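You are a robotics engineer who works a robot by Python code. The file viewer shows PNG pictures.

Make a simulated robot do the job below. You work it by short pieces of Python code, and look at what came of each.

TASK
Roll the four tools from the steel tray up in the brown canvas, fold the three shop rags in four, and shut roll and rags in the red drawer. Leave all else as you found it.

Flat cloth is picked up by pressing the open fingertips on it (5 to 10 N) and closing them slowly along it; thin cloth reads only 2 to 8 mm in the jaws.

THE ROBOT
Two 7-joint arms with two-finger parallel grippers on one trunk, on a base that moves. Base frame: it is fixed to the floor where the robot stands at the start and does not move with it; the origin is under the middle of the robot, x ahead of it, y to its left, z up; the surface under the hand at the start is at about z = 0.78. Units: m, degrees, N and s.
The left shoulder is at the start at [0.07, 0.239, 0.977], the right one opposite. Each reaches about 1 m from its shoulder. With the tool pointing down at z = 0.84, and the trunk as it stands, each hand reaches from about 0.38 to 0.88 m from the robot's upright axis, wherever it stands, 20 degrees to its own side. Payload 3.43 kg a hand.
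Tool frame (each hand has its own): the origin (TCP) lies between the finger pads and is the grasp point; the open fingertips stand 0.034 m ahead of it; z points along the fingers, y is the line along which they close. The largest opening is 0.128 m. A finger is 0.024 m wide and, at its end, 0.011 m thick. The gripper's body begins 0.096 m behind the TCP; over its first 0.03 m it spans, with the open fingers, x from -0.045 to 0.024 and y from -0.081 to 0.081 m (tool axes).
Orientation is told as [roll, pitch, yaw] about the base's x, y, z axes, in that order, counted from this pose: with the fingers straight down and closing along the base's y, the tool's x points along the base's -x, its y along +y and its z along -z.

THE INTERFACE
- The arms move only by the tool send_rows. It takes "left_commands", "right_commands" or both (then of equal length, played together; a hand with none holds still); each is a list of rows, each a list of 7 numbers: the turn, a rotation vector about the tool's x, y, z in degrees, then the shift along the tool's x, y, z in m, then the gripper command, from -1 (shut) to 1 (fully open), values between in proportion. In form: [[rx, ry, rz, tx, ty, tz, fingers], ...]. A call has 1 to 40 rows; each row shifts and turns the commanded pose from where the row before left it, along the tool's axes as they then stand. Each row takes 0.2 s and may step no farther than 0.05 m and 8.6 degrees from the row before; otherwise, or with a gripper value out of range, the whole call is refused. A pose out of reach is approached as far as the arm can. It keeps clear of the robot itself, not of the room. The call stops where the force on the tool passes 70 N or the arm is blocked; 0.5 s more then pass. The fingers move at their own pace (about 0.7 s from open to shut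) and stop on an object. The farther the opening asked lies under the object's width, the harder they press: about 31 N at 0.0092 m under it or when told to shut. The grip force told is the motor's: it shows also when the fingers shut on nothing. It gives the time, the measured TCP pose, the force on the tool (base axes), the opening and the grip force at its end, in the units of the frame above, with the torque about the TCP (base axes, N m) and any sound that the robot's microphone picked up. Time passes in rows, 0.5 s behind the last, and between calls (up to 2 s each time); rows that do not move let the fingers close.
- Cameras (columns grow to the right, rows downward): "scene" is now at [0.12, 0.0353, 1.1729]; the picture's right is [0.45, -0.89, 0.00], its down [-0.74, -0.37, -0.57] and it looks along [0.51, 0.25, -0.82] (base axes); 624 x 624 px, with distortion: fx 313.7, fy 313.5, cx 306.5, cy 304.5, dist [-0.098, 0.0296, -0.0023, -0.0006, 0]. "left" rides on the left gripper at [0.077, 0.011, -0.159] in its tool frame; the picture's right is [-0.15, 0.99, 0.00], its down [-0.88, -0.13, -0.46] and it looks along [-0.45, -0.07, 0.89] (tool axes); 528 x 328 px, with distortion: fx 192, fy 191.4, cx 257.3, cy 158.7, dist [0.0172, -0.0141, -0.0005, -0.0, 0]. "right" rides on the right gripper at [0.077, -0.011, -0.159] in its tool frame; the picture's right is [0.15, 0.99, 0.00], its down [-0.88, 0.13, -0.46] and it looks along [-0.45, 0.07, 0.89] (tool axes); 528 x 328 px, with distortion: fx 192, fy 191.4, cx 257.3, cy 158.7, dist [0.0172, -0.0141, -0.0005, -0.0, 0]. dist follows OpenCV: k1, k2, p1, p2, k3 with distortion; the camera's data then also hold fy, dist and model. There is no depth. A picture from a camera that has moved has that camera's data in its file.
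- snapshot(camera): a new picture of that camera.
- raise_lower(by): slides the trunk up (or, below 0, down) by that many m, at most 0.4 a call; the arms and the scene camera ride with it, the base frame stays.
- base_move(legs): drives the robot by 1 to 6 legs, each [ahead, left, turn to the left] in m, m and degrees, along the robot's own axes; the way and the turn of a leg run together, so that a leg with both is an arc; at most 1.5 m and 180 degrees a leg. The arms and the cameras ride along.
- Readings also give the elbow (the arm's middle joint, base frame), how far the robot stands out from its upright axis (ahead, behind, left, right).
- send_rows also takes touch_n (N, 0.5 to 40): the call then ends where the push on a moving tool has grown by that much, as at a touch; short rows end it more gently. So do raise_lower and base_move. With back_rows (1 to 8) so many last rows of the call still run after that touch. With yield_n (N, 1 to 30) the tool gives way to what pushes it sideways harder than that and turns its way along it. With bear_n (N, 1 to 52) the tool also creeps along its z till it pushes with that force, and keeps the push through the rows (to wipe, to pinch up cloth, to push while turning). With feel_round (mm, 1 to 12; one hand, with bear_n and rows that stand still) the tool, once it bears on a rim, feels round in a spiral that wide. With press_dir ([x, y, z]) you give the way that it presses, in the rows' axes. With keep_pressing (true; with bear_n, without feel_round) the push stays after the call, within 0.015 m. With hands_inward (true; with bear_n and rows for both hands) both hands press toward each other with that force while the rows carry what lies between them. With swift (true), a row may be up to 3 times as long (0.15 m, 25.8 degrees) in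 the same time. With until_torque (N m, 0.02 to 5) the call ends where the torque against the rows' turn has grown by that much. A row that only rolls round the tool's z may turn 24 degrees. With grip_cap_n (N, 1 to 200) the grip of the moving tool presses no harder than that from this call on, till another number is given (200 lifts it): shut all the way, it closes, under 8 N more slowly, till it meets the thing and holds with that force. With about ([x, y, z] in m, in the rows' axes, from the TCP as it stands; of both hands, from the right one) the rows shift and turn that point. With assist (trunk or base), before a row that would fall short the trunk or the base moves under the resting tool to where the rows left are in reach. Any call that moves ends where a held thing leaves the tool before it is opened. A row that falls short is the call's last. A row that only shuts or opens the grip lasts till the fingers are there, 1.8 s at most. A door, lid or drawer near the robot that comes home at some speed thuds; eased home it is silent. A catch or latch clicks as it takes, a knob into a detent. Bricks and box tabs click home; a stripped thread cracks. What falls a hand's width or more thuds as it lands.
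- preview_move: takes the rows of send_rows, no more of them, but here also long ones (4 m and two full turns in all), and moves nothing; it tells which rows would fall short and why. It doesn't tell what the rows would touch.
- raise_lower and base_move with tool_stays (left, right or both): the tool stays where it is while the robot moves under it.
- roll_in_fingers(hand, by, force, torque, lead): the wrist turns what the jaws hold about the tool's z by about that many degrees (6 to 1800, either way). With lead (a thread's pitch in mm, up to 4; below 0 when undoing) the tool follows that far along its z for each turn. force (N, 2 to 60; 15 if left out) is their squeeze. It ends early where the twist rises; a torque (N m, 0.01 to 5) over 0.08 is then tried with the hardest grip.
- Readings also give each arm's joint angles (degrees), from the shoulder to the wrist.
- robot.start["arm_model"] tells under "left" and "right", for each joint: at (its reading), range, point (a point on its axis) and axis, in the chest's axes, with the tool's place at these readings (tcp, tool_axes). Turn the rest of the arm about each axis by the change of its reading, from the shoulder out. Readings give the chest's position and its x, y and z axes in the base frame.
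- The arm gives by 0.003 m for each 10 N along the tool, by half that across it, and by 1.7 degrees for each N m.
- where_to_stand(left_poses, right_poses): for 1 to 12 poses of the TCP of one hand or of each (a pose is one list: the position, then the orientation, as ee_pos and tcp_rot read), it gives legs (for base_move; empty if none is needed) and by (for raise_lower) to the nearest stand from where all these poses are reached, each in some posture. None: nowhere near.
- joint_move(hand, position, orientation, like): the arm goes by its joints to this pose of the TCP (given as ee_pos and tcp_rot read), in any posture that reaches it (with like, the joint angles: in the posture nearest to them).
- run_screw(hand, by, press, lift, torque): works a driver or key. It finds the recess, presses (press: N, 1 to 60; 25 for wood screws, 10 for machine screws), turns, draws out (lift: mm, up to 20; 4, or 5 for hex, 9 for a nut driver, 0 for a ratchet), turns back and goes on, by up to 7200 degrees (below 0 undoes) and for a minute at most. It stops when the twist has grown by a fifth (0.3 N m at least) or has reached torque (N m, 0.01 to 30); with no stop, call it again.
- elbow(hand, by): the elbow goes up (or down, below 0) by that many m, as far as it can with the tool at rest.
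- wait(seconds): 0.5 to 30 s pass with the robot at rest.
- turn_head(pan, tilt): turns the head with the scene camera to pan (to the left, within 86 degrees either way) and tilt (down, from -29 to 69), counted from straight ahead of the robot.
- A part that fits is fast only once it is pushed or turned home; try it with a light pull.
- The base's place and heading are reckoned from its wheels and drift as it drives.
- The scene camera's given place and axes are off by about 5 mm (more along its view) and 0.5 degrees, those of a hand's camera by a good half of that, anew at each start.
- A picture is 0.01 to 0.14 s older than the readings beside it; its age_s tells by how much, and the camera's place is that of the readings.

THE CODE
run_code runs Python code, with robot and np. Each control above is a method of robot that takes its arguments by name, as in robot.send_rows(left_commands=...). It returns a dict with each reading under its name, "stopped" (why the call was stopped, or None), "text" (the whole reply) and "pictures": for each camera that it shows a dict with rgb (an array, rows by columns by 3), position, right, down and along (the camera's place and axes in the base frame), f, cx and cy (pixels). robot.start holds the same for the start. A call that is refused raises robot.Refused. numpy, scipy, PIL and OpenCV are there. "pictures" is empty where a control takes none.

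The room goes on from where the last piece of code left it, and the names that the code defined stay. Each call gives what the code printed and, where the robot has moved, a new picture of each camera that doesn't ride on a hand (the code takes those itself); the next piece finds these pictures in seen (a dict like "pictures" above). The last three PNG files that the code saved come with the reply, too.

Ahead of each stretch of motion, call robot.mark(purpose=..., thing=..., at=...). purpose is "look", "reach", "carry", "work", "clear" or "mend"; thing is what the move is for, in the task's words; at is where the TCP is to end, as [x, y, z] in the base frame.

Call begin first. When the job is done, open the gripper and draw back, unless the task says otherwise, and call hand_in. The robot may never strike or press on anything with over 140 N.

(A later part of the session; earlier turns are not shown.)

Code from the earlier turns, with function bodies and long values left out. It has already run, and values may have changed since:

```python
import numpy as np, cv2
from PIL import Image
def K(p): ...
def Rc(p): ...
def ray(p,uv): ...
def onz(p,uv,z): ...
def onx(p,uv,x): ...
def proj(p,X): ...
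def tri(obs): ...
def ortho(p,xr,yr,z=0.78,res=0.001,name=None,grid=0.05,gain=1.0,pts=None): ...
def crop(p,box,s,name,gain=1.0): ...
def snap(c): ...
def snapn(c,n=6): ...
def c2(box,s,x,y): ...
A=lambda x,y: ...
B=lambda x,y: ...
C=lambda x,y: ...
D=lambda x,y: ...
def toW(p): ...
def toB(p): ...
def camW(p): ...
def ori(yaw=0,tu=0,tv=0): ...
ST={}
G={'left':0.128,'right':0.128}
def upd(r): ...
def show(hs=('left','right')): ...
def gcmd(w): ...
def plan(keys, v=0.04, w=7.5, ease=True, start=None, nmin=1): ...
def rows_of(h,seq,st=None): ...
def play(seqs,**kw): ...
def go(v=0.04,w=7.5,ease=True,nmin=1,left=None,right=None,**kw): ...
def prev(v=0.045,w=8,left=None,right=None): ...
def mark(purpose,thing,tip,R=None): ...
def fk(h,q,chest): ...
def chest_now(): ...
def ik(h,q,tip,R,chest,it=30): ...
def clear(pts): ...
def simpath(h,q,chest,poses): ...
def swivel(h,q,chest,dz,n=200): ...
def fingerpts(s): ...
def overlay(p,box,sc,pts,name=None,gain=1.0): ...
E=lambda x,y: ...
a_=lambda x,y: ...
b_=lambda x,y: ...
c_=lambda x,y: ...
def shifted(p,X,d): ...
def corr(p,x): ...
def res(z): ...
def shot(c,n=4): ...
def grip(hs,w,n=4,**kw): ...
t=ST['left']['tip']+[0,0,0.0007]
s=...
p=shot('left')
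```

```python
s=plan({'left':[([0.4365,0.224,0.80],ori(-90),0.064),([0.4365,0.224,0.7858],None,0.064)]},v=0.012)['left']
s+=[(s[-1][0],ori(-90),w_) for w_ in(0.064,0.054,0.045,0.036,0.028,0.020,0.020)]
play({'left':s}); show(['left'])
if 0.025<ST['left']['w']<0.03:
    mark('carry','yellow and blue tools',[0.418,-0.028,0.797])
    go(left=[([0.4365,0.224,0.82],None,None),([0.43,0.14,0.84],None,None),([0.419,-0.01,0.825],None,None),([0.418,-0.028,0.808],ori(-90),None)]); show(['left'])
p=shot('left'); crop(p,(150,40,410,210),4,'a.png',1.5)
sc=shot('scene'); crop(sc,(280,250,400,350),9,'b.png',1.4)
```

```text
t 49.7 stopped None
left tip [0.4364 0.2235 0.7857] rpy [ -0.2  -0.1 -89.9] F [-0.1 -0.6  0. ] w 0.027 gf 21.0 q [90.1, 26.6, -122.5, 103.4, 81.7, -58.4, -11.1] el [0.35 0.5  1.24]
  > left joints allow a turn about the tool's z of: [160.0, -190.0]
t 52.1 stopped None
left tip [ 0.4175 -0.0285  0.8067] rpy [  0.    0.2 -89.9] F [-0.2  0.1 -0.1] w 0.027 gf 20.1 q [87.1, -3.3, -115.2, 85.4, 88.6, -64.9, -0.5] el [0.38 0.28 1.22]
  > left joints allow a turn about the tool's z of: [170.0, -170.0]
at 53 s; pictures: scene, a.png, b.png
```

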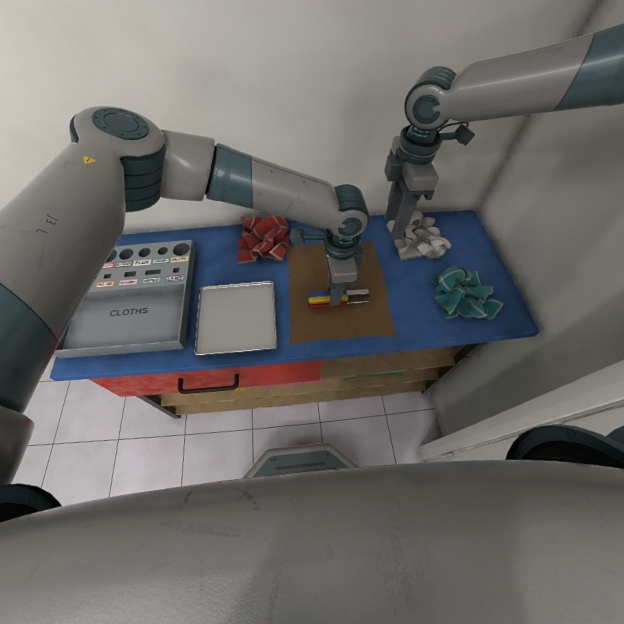

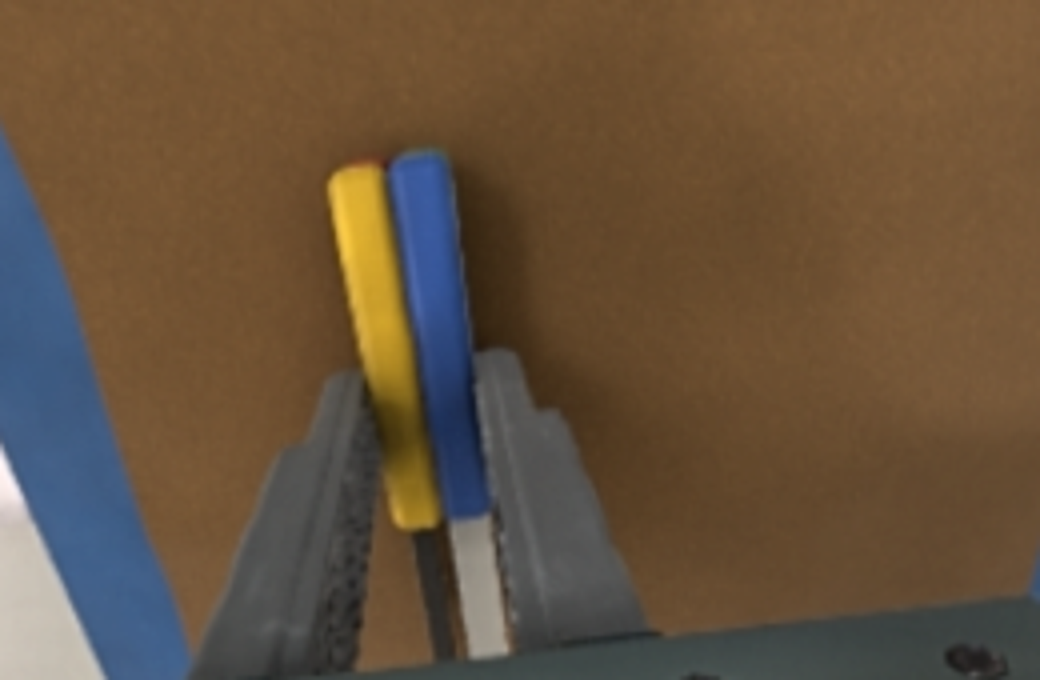

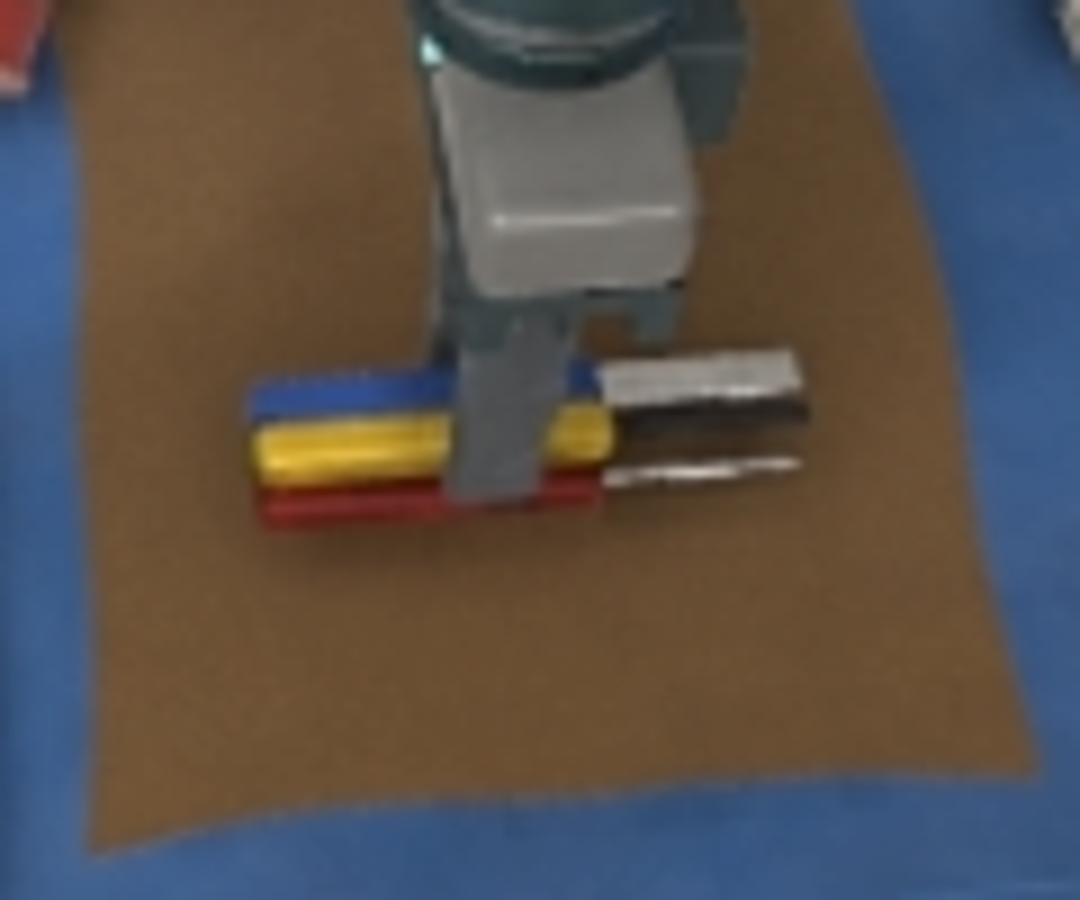

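```python
go(left=[([0.4182,-0.028,0.792],ori(-90),None)],v=0.004,ease=False,touch_n=3); show(['left'])
t=ST['left']['tip']+[0,0,0.0005]
mark('reach','near edge of the canvas',[0.34,0.045,0.782])
sL=[(t,ori(-90),w_) for w_ in(0.028,0.036,0.038)]
sR=[(ST['right']['tip'],ST['right']['R'],0.045)]*3
s=plan({'left':[([0.418,-0.028,0.825],None,0.038),([0.38,0.03,0.835],None,None),([0.338,0.045,0.805],ori(-90),0.038)],
        'right':[([0.47,-0.16,0.93],None,0.038),([0.39,-0.145,0.865],None,None),([0.338,-0.133,0.805],ori(90),0.038)]},start={'left':sL[-1],'right':sR[-1]},v=0.035)
q=ST['right']['q']; cm=9
for a,b,_ in s['right']: q,e,pts=ik('right',q,a,b,chest_now()); cm=min(cm,clear(pts))
print('clear',cm,q.round())
if 0.793<t[2]<0.80 and cm>0.025:
    play({'left':sL+s['left'],'right':sR+s['right']}); show()
print(clear(fk('right',ST['right']['q'],chest_now())[2]))
pl=shot('left'); pr=shot('right')
a=ortho(pl,(0.27,0.47),(-0.1,0.12),z=0.781,res=0.0004,grid=0.02); b=ortho(pr,(0.27,0.47),(-0.21,0.0),z=0.781,res=0.0004,grid=0.02)
Image.fromarray(np.hstack([a,b])).save('a.png')
```

```text
t 56.3 stopped stopped in row 4 (left hand): the force on the tool changed by as much as was asked; the commanded pose now lies on the row's line, as far along as the tool got
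left tip [ 0.4177 -0.0288  0.7948] rpy [ -0.1   0.2 -89.9] F [-0.1 -0.7  1.3] w 0.027 gf 20.4 q [85.9, -3.5, -115.6, 84.4, 87.9, -64.5, -0.9] el [0.38 0.27 1.21]
  > left joints allow a turn about the tool's z of: [170.0, -170.0]
  > stopped in row 4 (left hand): the force on the tool changed by as much as was asked; the commanded pose now lies on the row's line, as far along as the tool got
clear 0.045164510526648535 [  95.   40. -131.  124.   70.  -57.   -1.]
t 59.7 stopped None
left tip [0.3387 0.0468 0.8045] rpy [  0.3  -0.3 -90.4] F [ 0.1 -0.2  0.3] w 0.0388 gf 0.0 q [89.2, 5.5, -119.2, 108.3, 78.5, -62.4, 15.1] el [0.38 0.34 1.24]
right tip [ 0.3378 -0.1332  0.8053] rpy [ 0.1  0.1 90.1] F [-0.1  0.5  0.9] w 0.0369 gf 0.1 q [90.0, 43.5, -123.4, 124.6, 69.2, -63.2, -3.5] el [ 0.28 -0.42  1.24]
  > left joints allow a turn about the tool's z of: [190.0, -180.0]
  > right joints allow a turn about the tool's z of: [180.0, -170.0]
0.03822548778429864
at 60 s; pictures: scene, a.png
```

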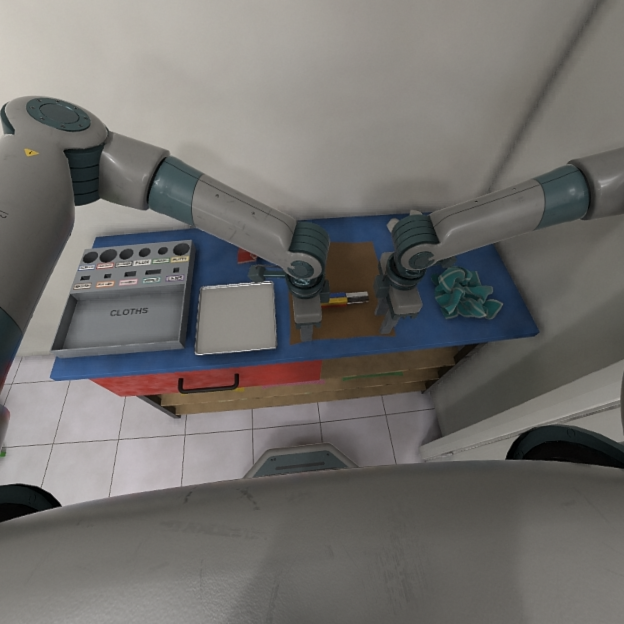

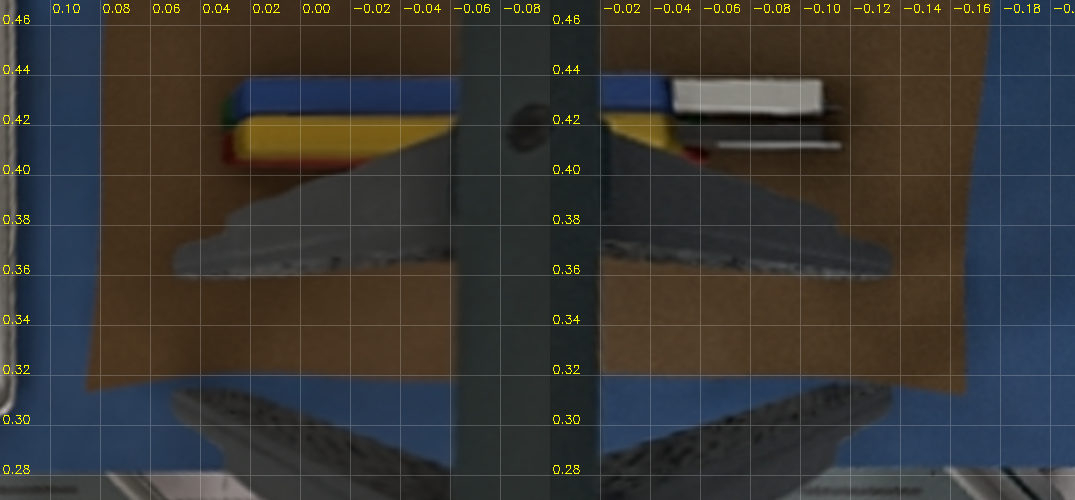

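```python
def pinch(sp,w0,f=7,step=0.005,wait=3,zs=0.7835):
    # sp: {hand:(tip xy centre at opening w0, R, keep)}; keep=+1: the finger at tool +y stays, -1: the other, 0: both move
    go(v=0.012,**{h:[([c[0],c[1],zs+0.008],R,w0),([c[0],c[1],zs],R,w0)] for h,(c,R,k) in sp.items()})
    n=int(np.ceil(w0/step)); ws=[w0]*wait+list(np.linspace(w0,0,n+1)[1:])+[0,0]
    seq={}
    for h,(c,R,k) in sp.items():
        t0=np.array([c[0],c[1],ST[h]['tip'][2]])
        seq[h]=[(t0+k*R[:,1]*(w0-max(w_,0.004))/2,R,w_) for w_ in ws]
    play(seq,bear_n=f); show(list(sp))
print(ori(-90)[:,1],ori(90)[:,1])
mark('work','near edge of the canvas',[0.351,0.045,0.781])
pinch({'left':((0.338,0.045),ori(-90),1),'right':((0.335,-0.133),ori(90),-1)},0.030)
def hands(box=(170,60,350,200),s=3.2,name='a.png'):
    global pl,pr
    pl=shot('left'); pr=shot('right')
    Image.fromarray(np.hstack([overlay(pl,box,s,None,gain=1.5),overlay(pr,box,s,None,gain=1.4)])).save(name)
hands()
```

```text
[1. 0. 0.] [-1.  0.  0.]
t 63.5 stopped None
left tip [0.3483 0.0442 0.7812] rpy [ -0.2   0.1 -89.8] F [-4.1 -0.7  5.2] w 0.0 gf 20.9 q [86.7, 4.9, -119.9, 103.9, 78.5, -61.8, 12.7] el [0.38 0.34 1.22]
right tip [ 0.3456 -0.1333  0.7812] rpy [ 0.   0.1 89.9] F [-5.6 -0.2  8.9] w 0.0 gf 21.0 q [87.1, 42.5, -123.4, 121.0, 67.8, -61.7, -4.6] el [ 0.29 -0.42  1.22]
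  > left joints allow a turn about the tool's z of: [180.0, -190.0]
  > right joints allow a turn about the tool's z of: [190.0, -170.0]
at 64 s; pictures: scene, a.png
```

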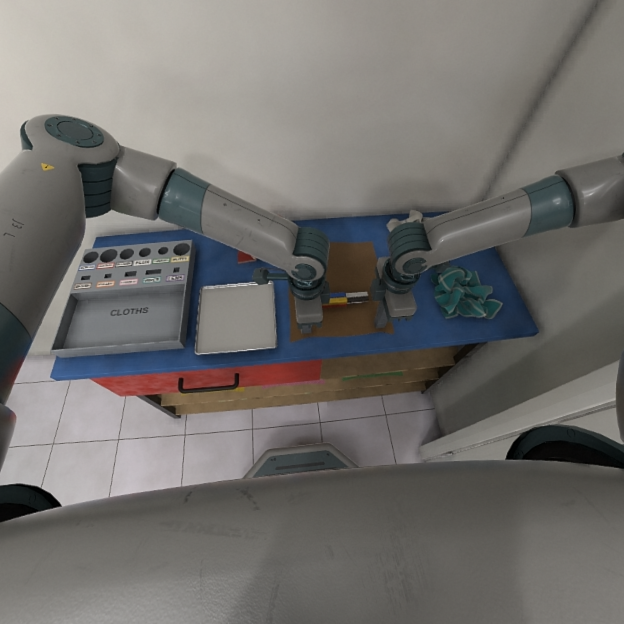

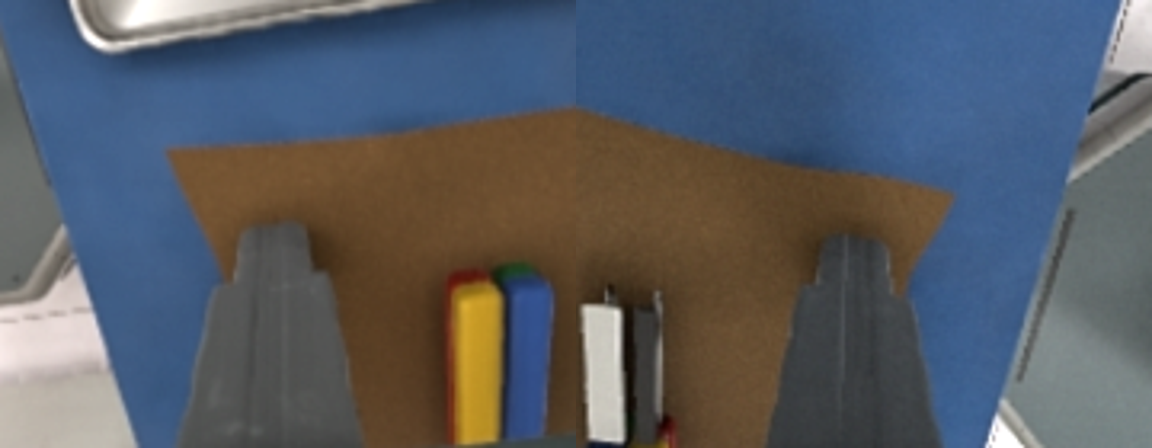

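```python
a=ortho(pl,(0.27,0.47),(-0.1,0.12),z=0.781,res=0.0004,grid=0.02,gain=1.4); b=ortho(pr,(0.27,0.47),(-0.21,0.0),z=0.781,res=0.0004,grid=0.02,gain=1.4)
Image.fromarray(np.hstack([a,b])).save('a.png')
Image.fromarray(np.hstack([overlay(pl,(215,95,290,165),8,None,gain=2),overlay(pr,(215,95,290,165),8,None,gain=2)])).save('b.png')
sc=shot('scene'); crop(sc,(280,235,410,350),8,'c.png',1.5)
print(ST['r']['text'])
```

```text
time_s: 63.5
left_ee_pos: [0.3511, -0.0078, 0.8152]
left_tcp_rot: [-0.2, 0.1, -98.3]
left_contact_force: [-4.2, -0.1, 5.2]
left_mean force: [-4.65, 0.19, 6.24]
left_torque: [-0.04, 0.04, -0.02]
left_grip_width: 0.0
left_grip_force: 20.9
left_joint angles: [86.7, 4.9, -119.9, 103.9, 78.5, -61.8, 12.7]
left_elbow: [0.424, 0.279, 1.218]
right_ee_pos: [0.3221, -0.1829, 0.8152]
right_tcp_rot: [0.0, 0.1, 81.4]
right_contact_force: [-5.6, 0.6, 8.9]
right_mean force: [-4.24, 0.6, 7.05]
right_torque: [0.0, 0.25, -0.01]
right_grip_width: 0.0
right_grip_force: 21.0
right_joint angles: [87.1, 42.5, -123.4, 121.0, 67.8, -61.7, -4.6]
right_elbow: [0.224, -0.456, 1.224]
left joints allow a turn about the tool's z of: [180.0, -190.0]
right joints allow a turn about the tool's z of: [190.0, -170.0]
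trunk travel left (down, up): [-0.739, 0.201]
robot x, y, heading: [-0.101, 0.1028, -8.3]
stands out: [0.57, 0.3, 0.32, 0.59]
chest position: [-0.1003, 0.1026, 1.2585]
chest axes: [[0.9899, -0.1419, -0.0024], [0.1419, 0.9899, 0.0011], [0.0022, -0.0014, 1.0]]
head pan, tilt: [-5.9, 58.1]
at 64 s; pictures: a.png, b.png, c.png
```

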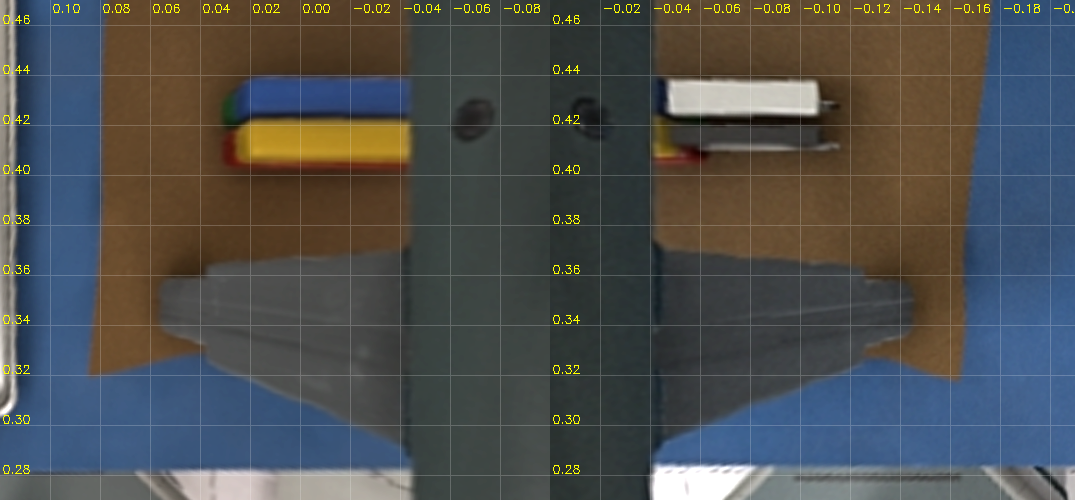

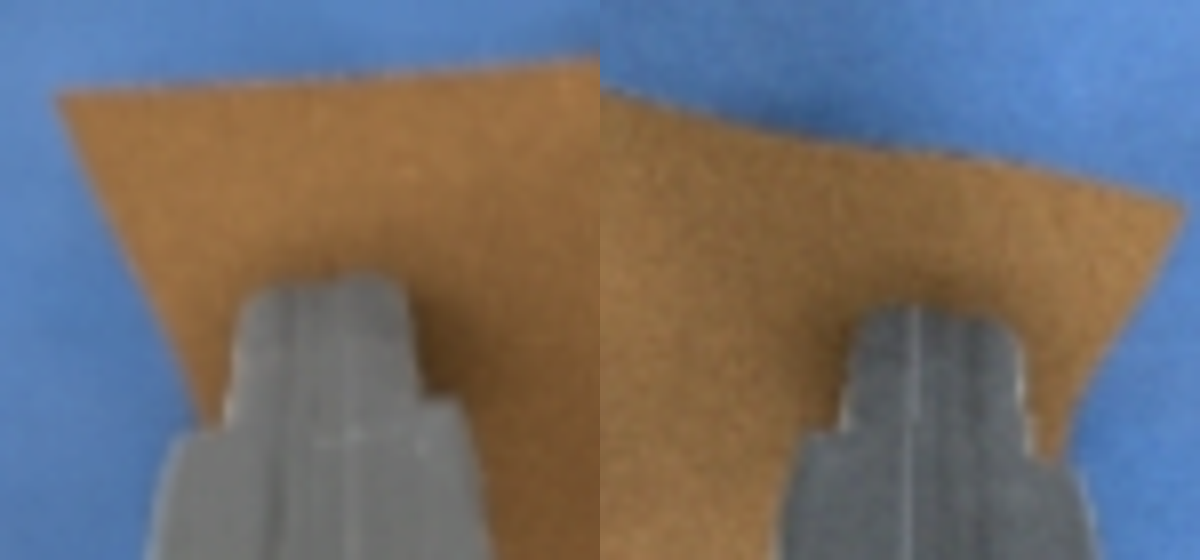

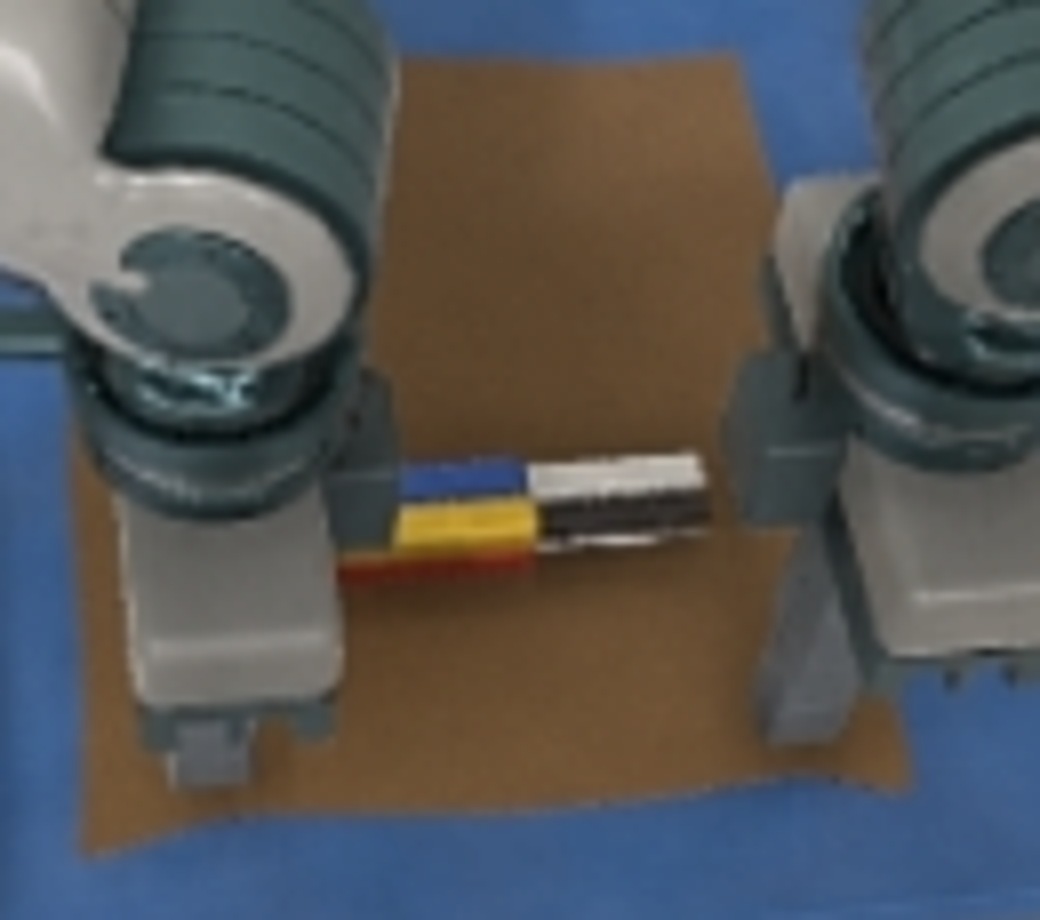

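```python
def chk(seq,h='right'):
    q=ST[h]['q']; cm=9; em=0; ch=chest_now()
    for a,b,_ in seq: q,e,pts=ik(h,q,a,b,ch); cm=min(cm,clear(pts)); em=max(em,e)
    print(h,'clear %.3f err %.3f'%(cm,em),q.round()); return cm,em
mark('mend','near edge of the canvas',[0.322,-0.042,0.783])
k=dict(left=[([0.348,0.045,0.80],None,0.0),([0.36,0.11,0.85],None,0.04),([0.41,0.17,0.87],ori(-90),0.07),([0.42,0.18,0.87],ori(-90),0.07)],
       right=[([0.345,-0.133,0.80],None,0.0),([0.338,-0.115,0.812],ori(70),0.03),([0.326,-0.055,0.812],ori(12),0.072),([0.322,-0.042,0.80],ori(0),0.072)])
G['left']=G['right']=0
s=plan(k); chk(s['right']); play(s); show()
pr=shot('right'); pl=shot('left')
ortho(pr,(0.26,0.42),(-0.19,0.11),z=0.781,res=0.0003,grid=0.02,gain=1.3,name='a.png')
crop(pl,(100,30,420,230),3.5,'b.png',1.4)
```

```text
right clear 0.041 err 0.000 [  78.   34. -109.  123.   67.  -75.   94.]
t 67.5 stopped None
left tip [0.4223 0.1804 0.8686] rpy [  0.1   0.1 -90. ] F [-0.2 -0.3  0. ] w 0.0699 gf 0.1 q [97.2, 23.5, -118.9, 109.1, 87.5, -63.4, -5.8] el [0.35 0.48 1.29]
right tip [ 0.3245 -0.0416  0.7975] rpy [ 0.4 -0.2  0. ] F [-0.1 -0.1  0.9] w 0.0707 gf 0.3 q [77.3, 34.7, -108.3, 124.0, 65.9, -75.1, 94.6] el [ 0.31 -0.37  1.17]
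  > left joints allow a turn about the tool's z of: [160.0, -180.0]
  > right joints allow a turn about the tool's z of: [100.0, -280.0]
at 68 s; pictures: scene, a.png, b.png
```

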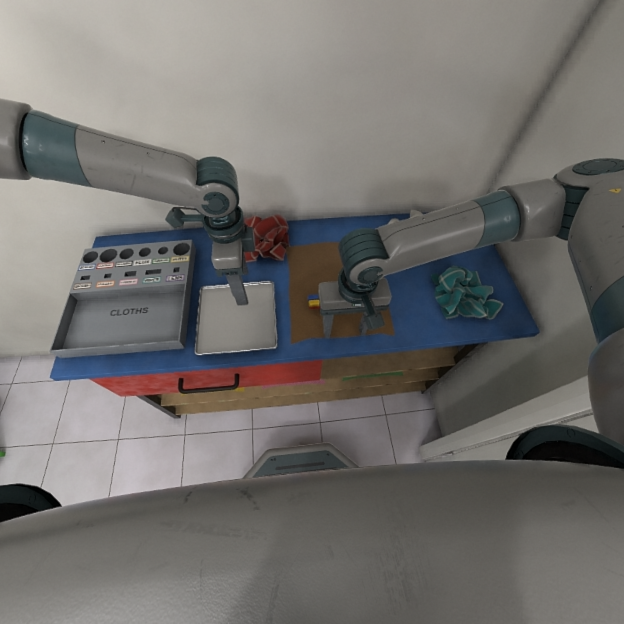

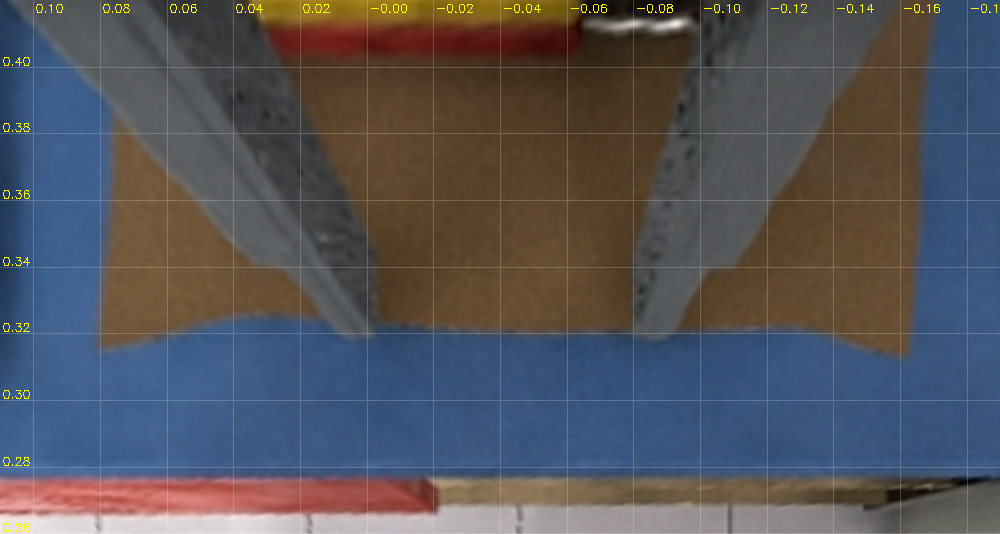

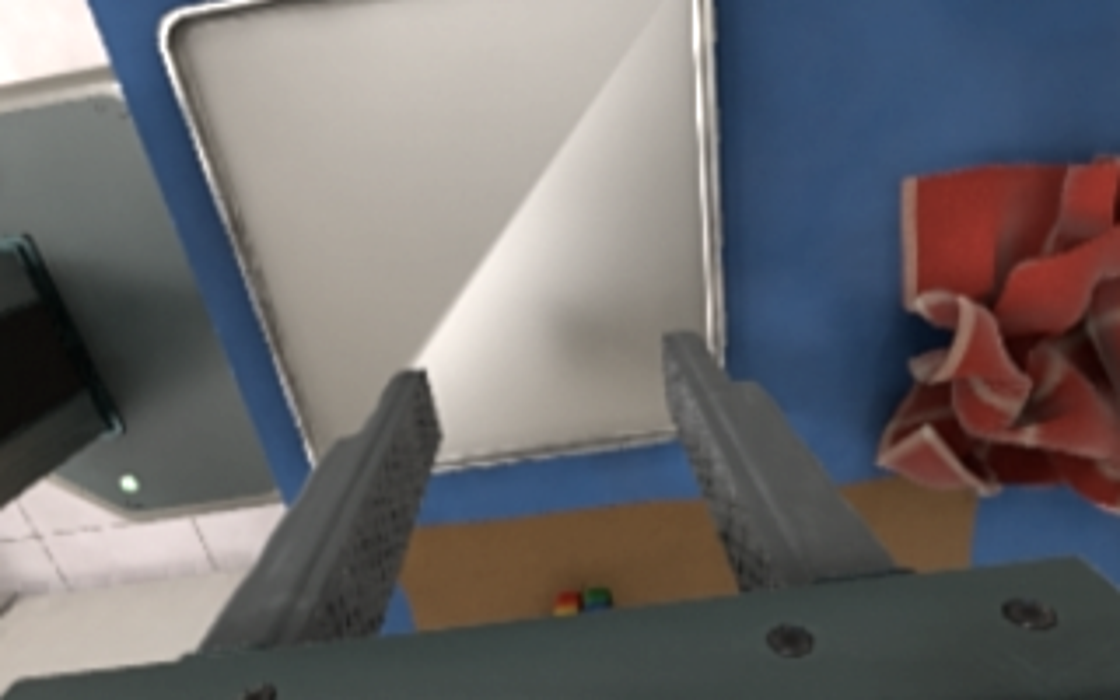

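```python
mark('work','near edge of the canvas',[0.326,-0.042,0.781])
pinch({'right':((0.326,-0.042),ori(0),0)},0.072,f=8,step=0.006)
pr=shot('right'); crop(pr,(100,40,420,220),3.5,'a.png',1.4)
sc=shot('scene'); crop(sc,(280,235,410,350),8,'c.png',1.5)
```

```text
t 74.6 stopped None
right tip [ 0.3264 -0.0412  0.7812] rpy [-0.1 -0.1  0.2] F [1.5 1.2 7.4] w 0.0019 gf 27.8 q [75.7, 34.0, -108.7, 122.0, 64.6, -74.7, 93.7] el [ 0.31 -0.36  1.16]
  > right joints allow a turn about the tool's z of: [100.0, -280.0]
at 75 s; pictures: scene, a.png, c.png
```

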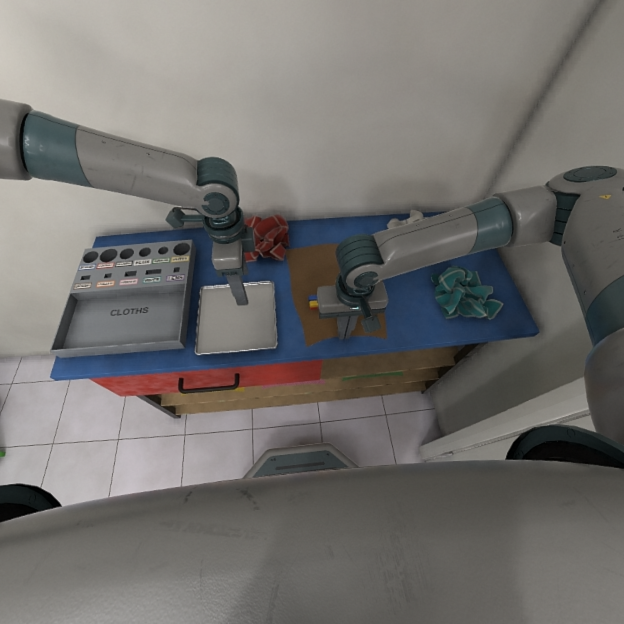

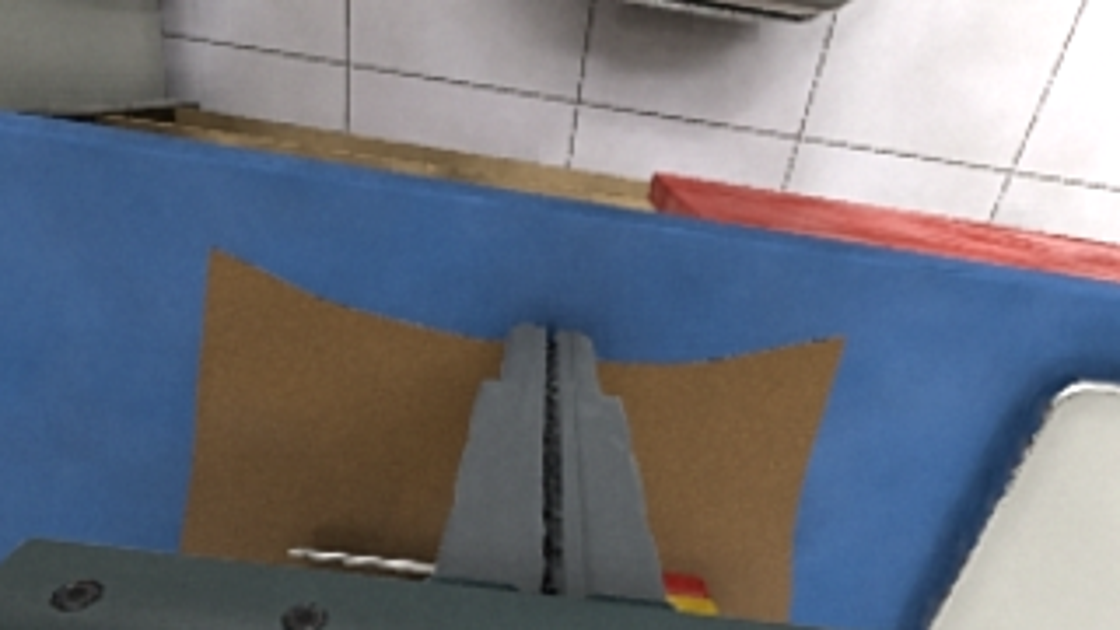

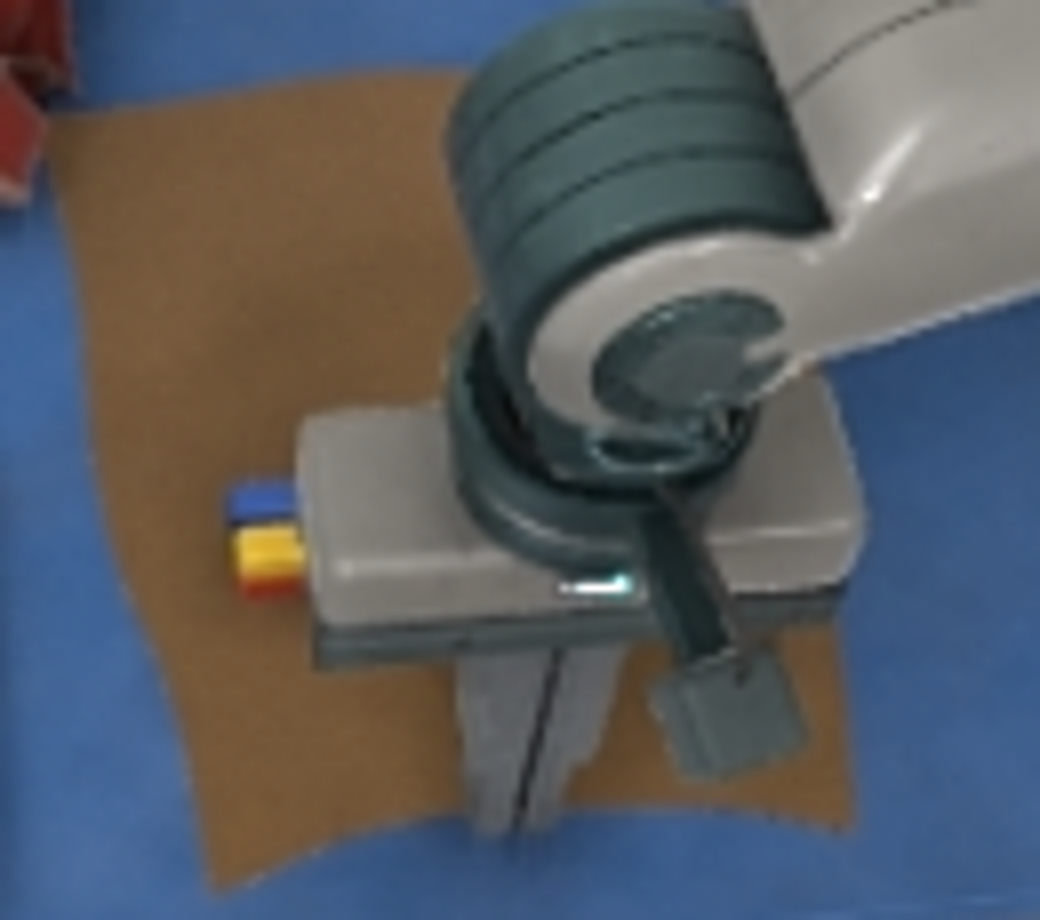

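```python
mark('work','canvas flap over the tools',[0.385,-0.042,0.848])
k=dict(right=[([0.330,-0.042,0.80],ori(0,0),0),([0.350,-0.042,0.832],ori(0,-8),0),([0.385,-0.042,0.851],ori(0,-18),0)])
s=plan(k,v=0.018,w=5); chk(s['right']); play(s); show(['right'])
pr=shot('right'); crop(pr,(100,40,420,220),3.5,'a.png',1.4)
pl=shot('left'); crop(pl,(170,130,370,240),5,'b.png',1.6)
sc=shot('scene'); crop(sc,(280,235,410,350),8,'c.png',1.5)
```

```text
right clear 0.087 err 0.000 [  82.   30. -102.  100.   97.  -82.   68.]
t 76.6 stopped None
right tip [ 0.3843 -0.0428  0.848 ] rpy [ 0.1 18.1 -0.2] F [-0.5 -0.1  0.5] w 0.0019 gf 27.2 q [81.9, 31.1, -102.1, 101.0, 97.0, -81.3, 69.1] el [ 0.33 -0.34  1.2 ]
  > right joints allow a turn about the tool's z of: [100.0, -240.0]
at 77 s; pictures: scene, a.png, b.png, c.png
```

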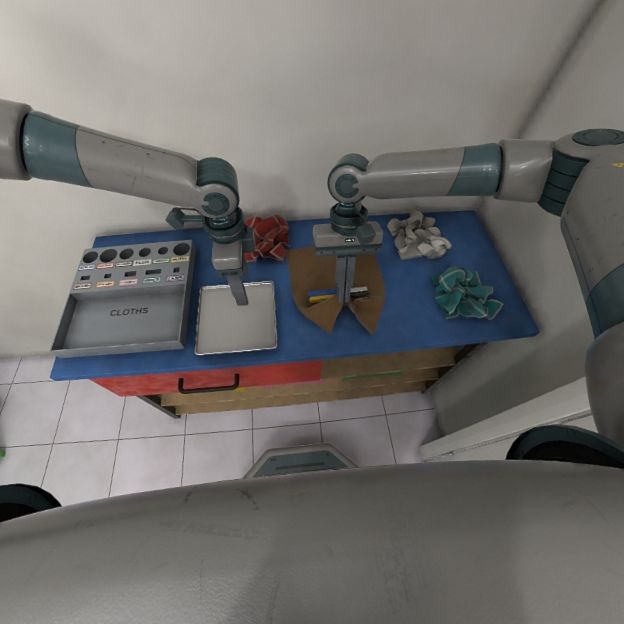

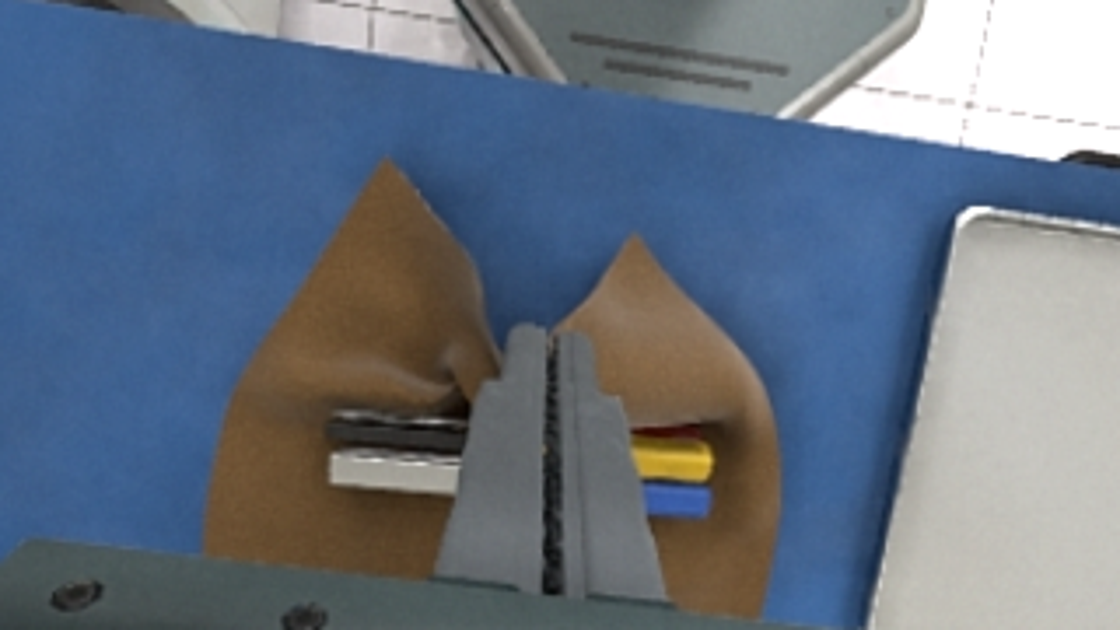

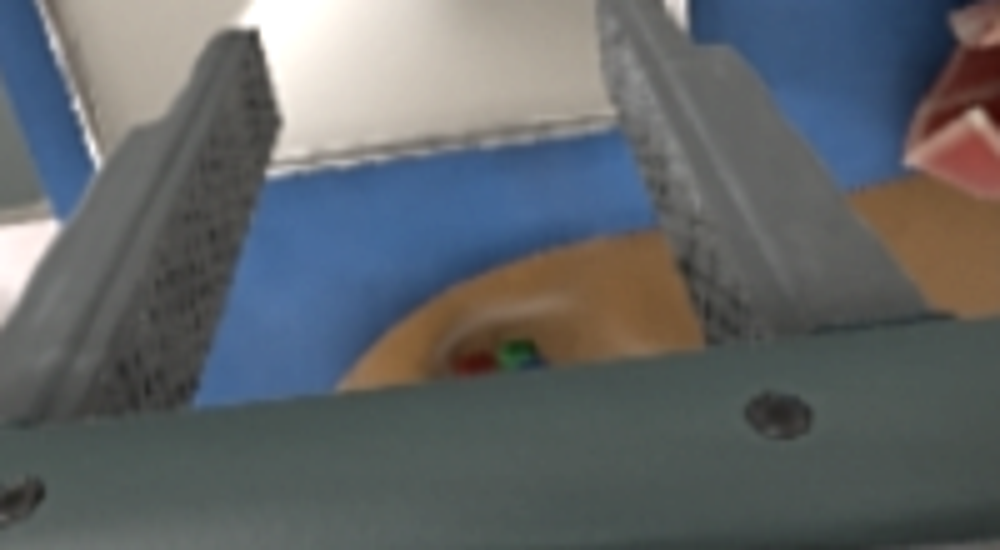

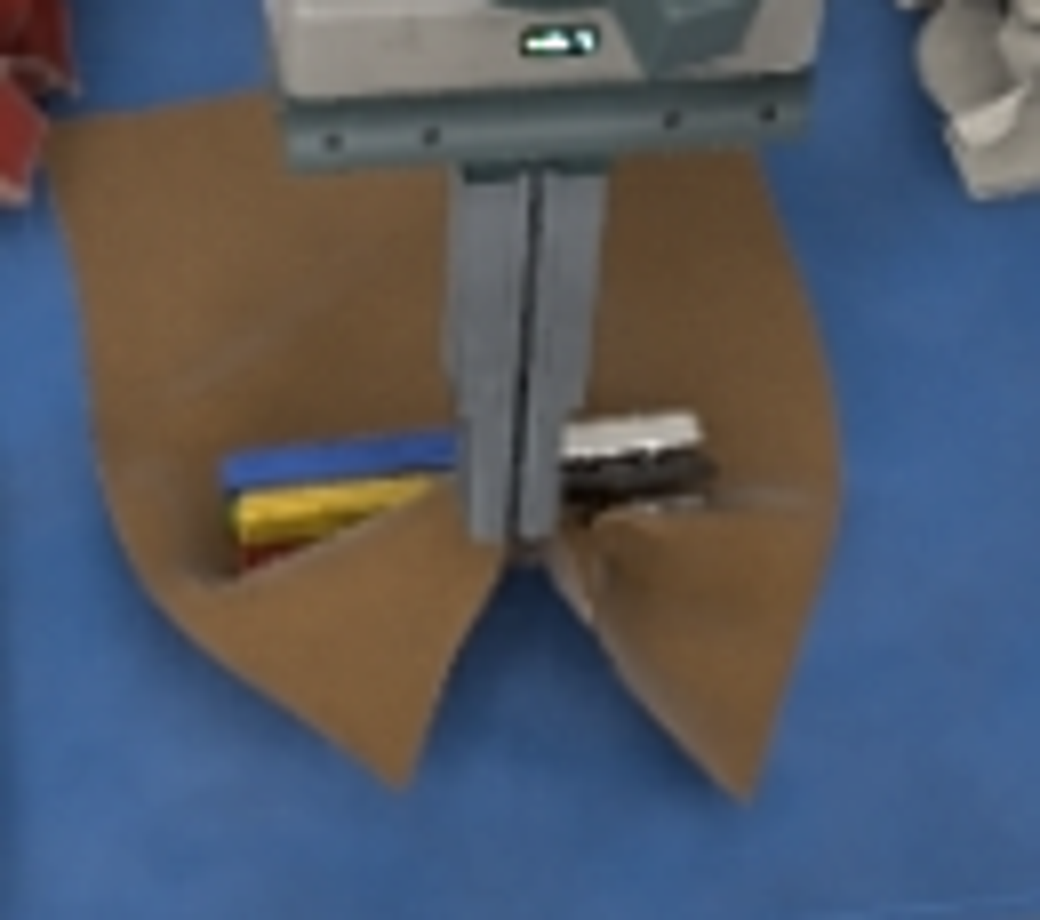

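```python
a_=lambda x,y:c2((100,40),3.5,x,y); c_=lambda x,y:c2((280,235),8,x,y)
print('L',tri([(pr,a_(635,233)),(sc,c_(405,795))]), onz(pr,a_(635,233),0.781))
print('R',tri([(pr,a_(387,157)),(sc,c_(750,803))]), onz(pr,a_(387,157),0.781))
print('blue end',tri([(pr,a_(712,500)),(sc,c_(222,470))]))
ortho(pr,(0.26,0.50),(-0.19,0.11),z=0.781,res=0.0003,grid=0.02,gain=1.3,name='a.png')
```

```text
L (array([ 0.3322, -0.0121,  0.7769]), [array([-0.4, -0.3]), array([-0.3, -0.1])]) [ 0.333 -0.012  0.781]
R (array([ 0.318 , -0.1129,  0.7796]), [array([-0.7, -0.2]), array([-0.4,  0. ])]) [ 0.3184 -0.1116  0.781 ]
blue end (array([0.4333, 0.0313, 0.8031]), [array([0.5, 0.6]), array([0.3, 0.3])])
at 77 s; pictures: a.png
```

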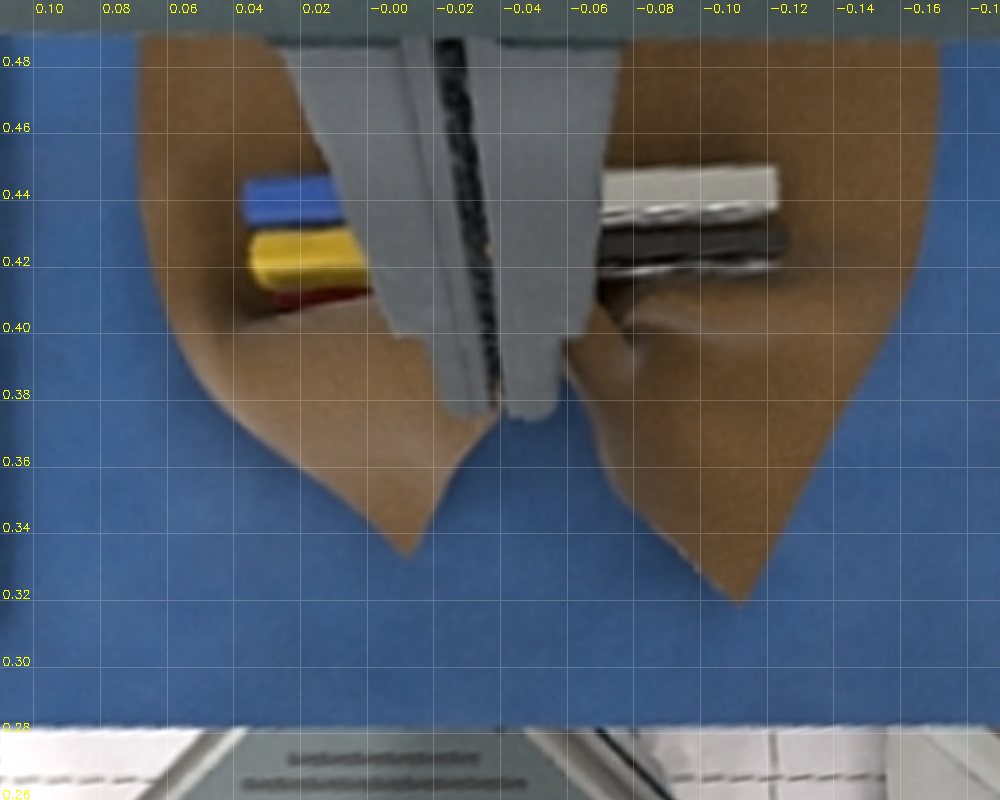

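```python
mark('mend','right corner of the canvas',[0.331,-0.11,0.783])
upd(robot.elbow(hand='right',by=0.13)); show(['right'])
k=dict(right=[([0.355,-0.043,0.825],ori(0,-8),0),([0.338,-0.043,0.80],ori(0,0),0),([0.338,-0.043,0.80],None,0.04),([0.333,-0.055,0.835],None,0.05),([0.331,-0.105,0.825],ori(3),0.062),([0.331,-0.11,0.805],ori(5),0.062)])
s=plan(k,v=0.022,w=5); c,e=chk(s['right'])
if c>0.03: play(s); show(['right'])
pr=shot('right'); ortho(pr,(0.26,0.50),(-0.19,0.11),z=0.781,res=0.0003,grid=0.02,gain=1.3,name='a.png')
sc=shot('scene'); crop(sc,(280,235,410,350),8,'c.png',1.5)
```

```text
t 78.4 stopped None
right tip [ 0.3843 -0.0426  0.8479] rpy [ 0.1 18.  -0.2] F [0.  0.  0.8] w 0.0019 gf 27.7 q [102.3, 21.2, -133.9, 101.0, 116.3, -56.4, 61.2] el [ 0.36 -0.28  1.32]
right clear 0.112 err 0.000 [ 105.   28. -146.  125.   69.  -43.   95.]
t 81.4 stopped None
right tip [ 0.3307 -0.1106  0.8056] rpy [-0.1  0.2  4.7] F [-0.   0.3  0.4] w 0.0619 gf 0.1 q [90.4, 40.1, -124.1, 125.5, 68.9, -63.0, 86.1] el [ 0.3  -0.4   1.24]
  > right joints allow a turn about the tool's z of: [90.0, -260.0]
at 81 s; pictures: scene, a.png, c.png
```

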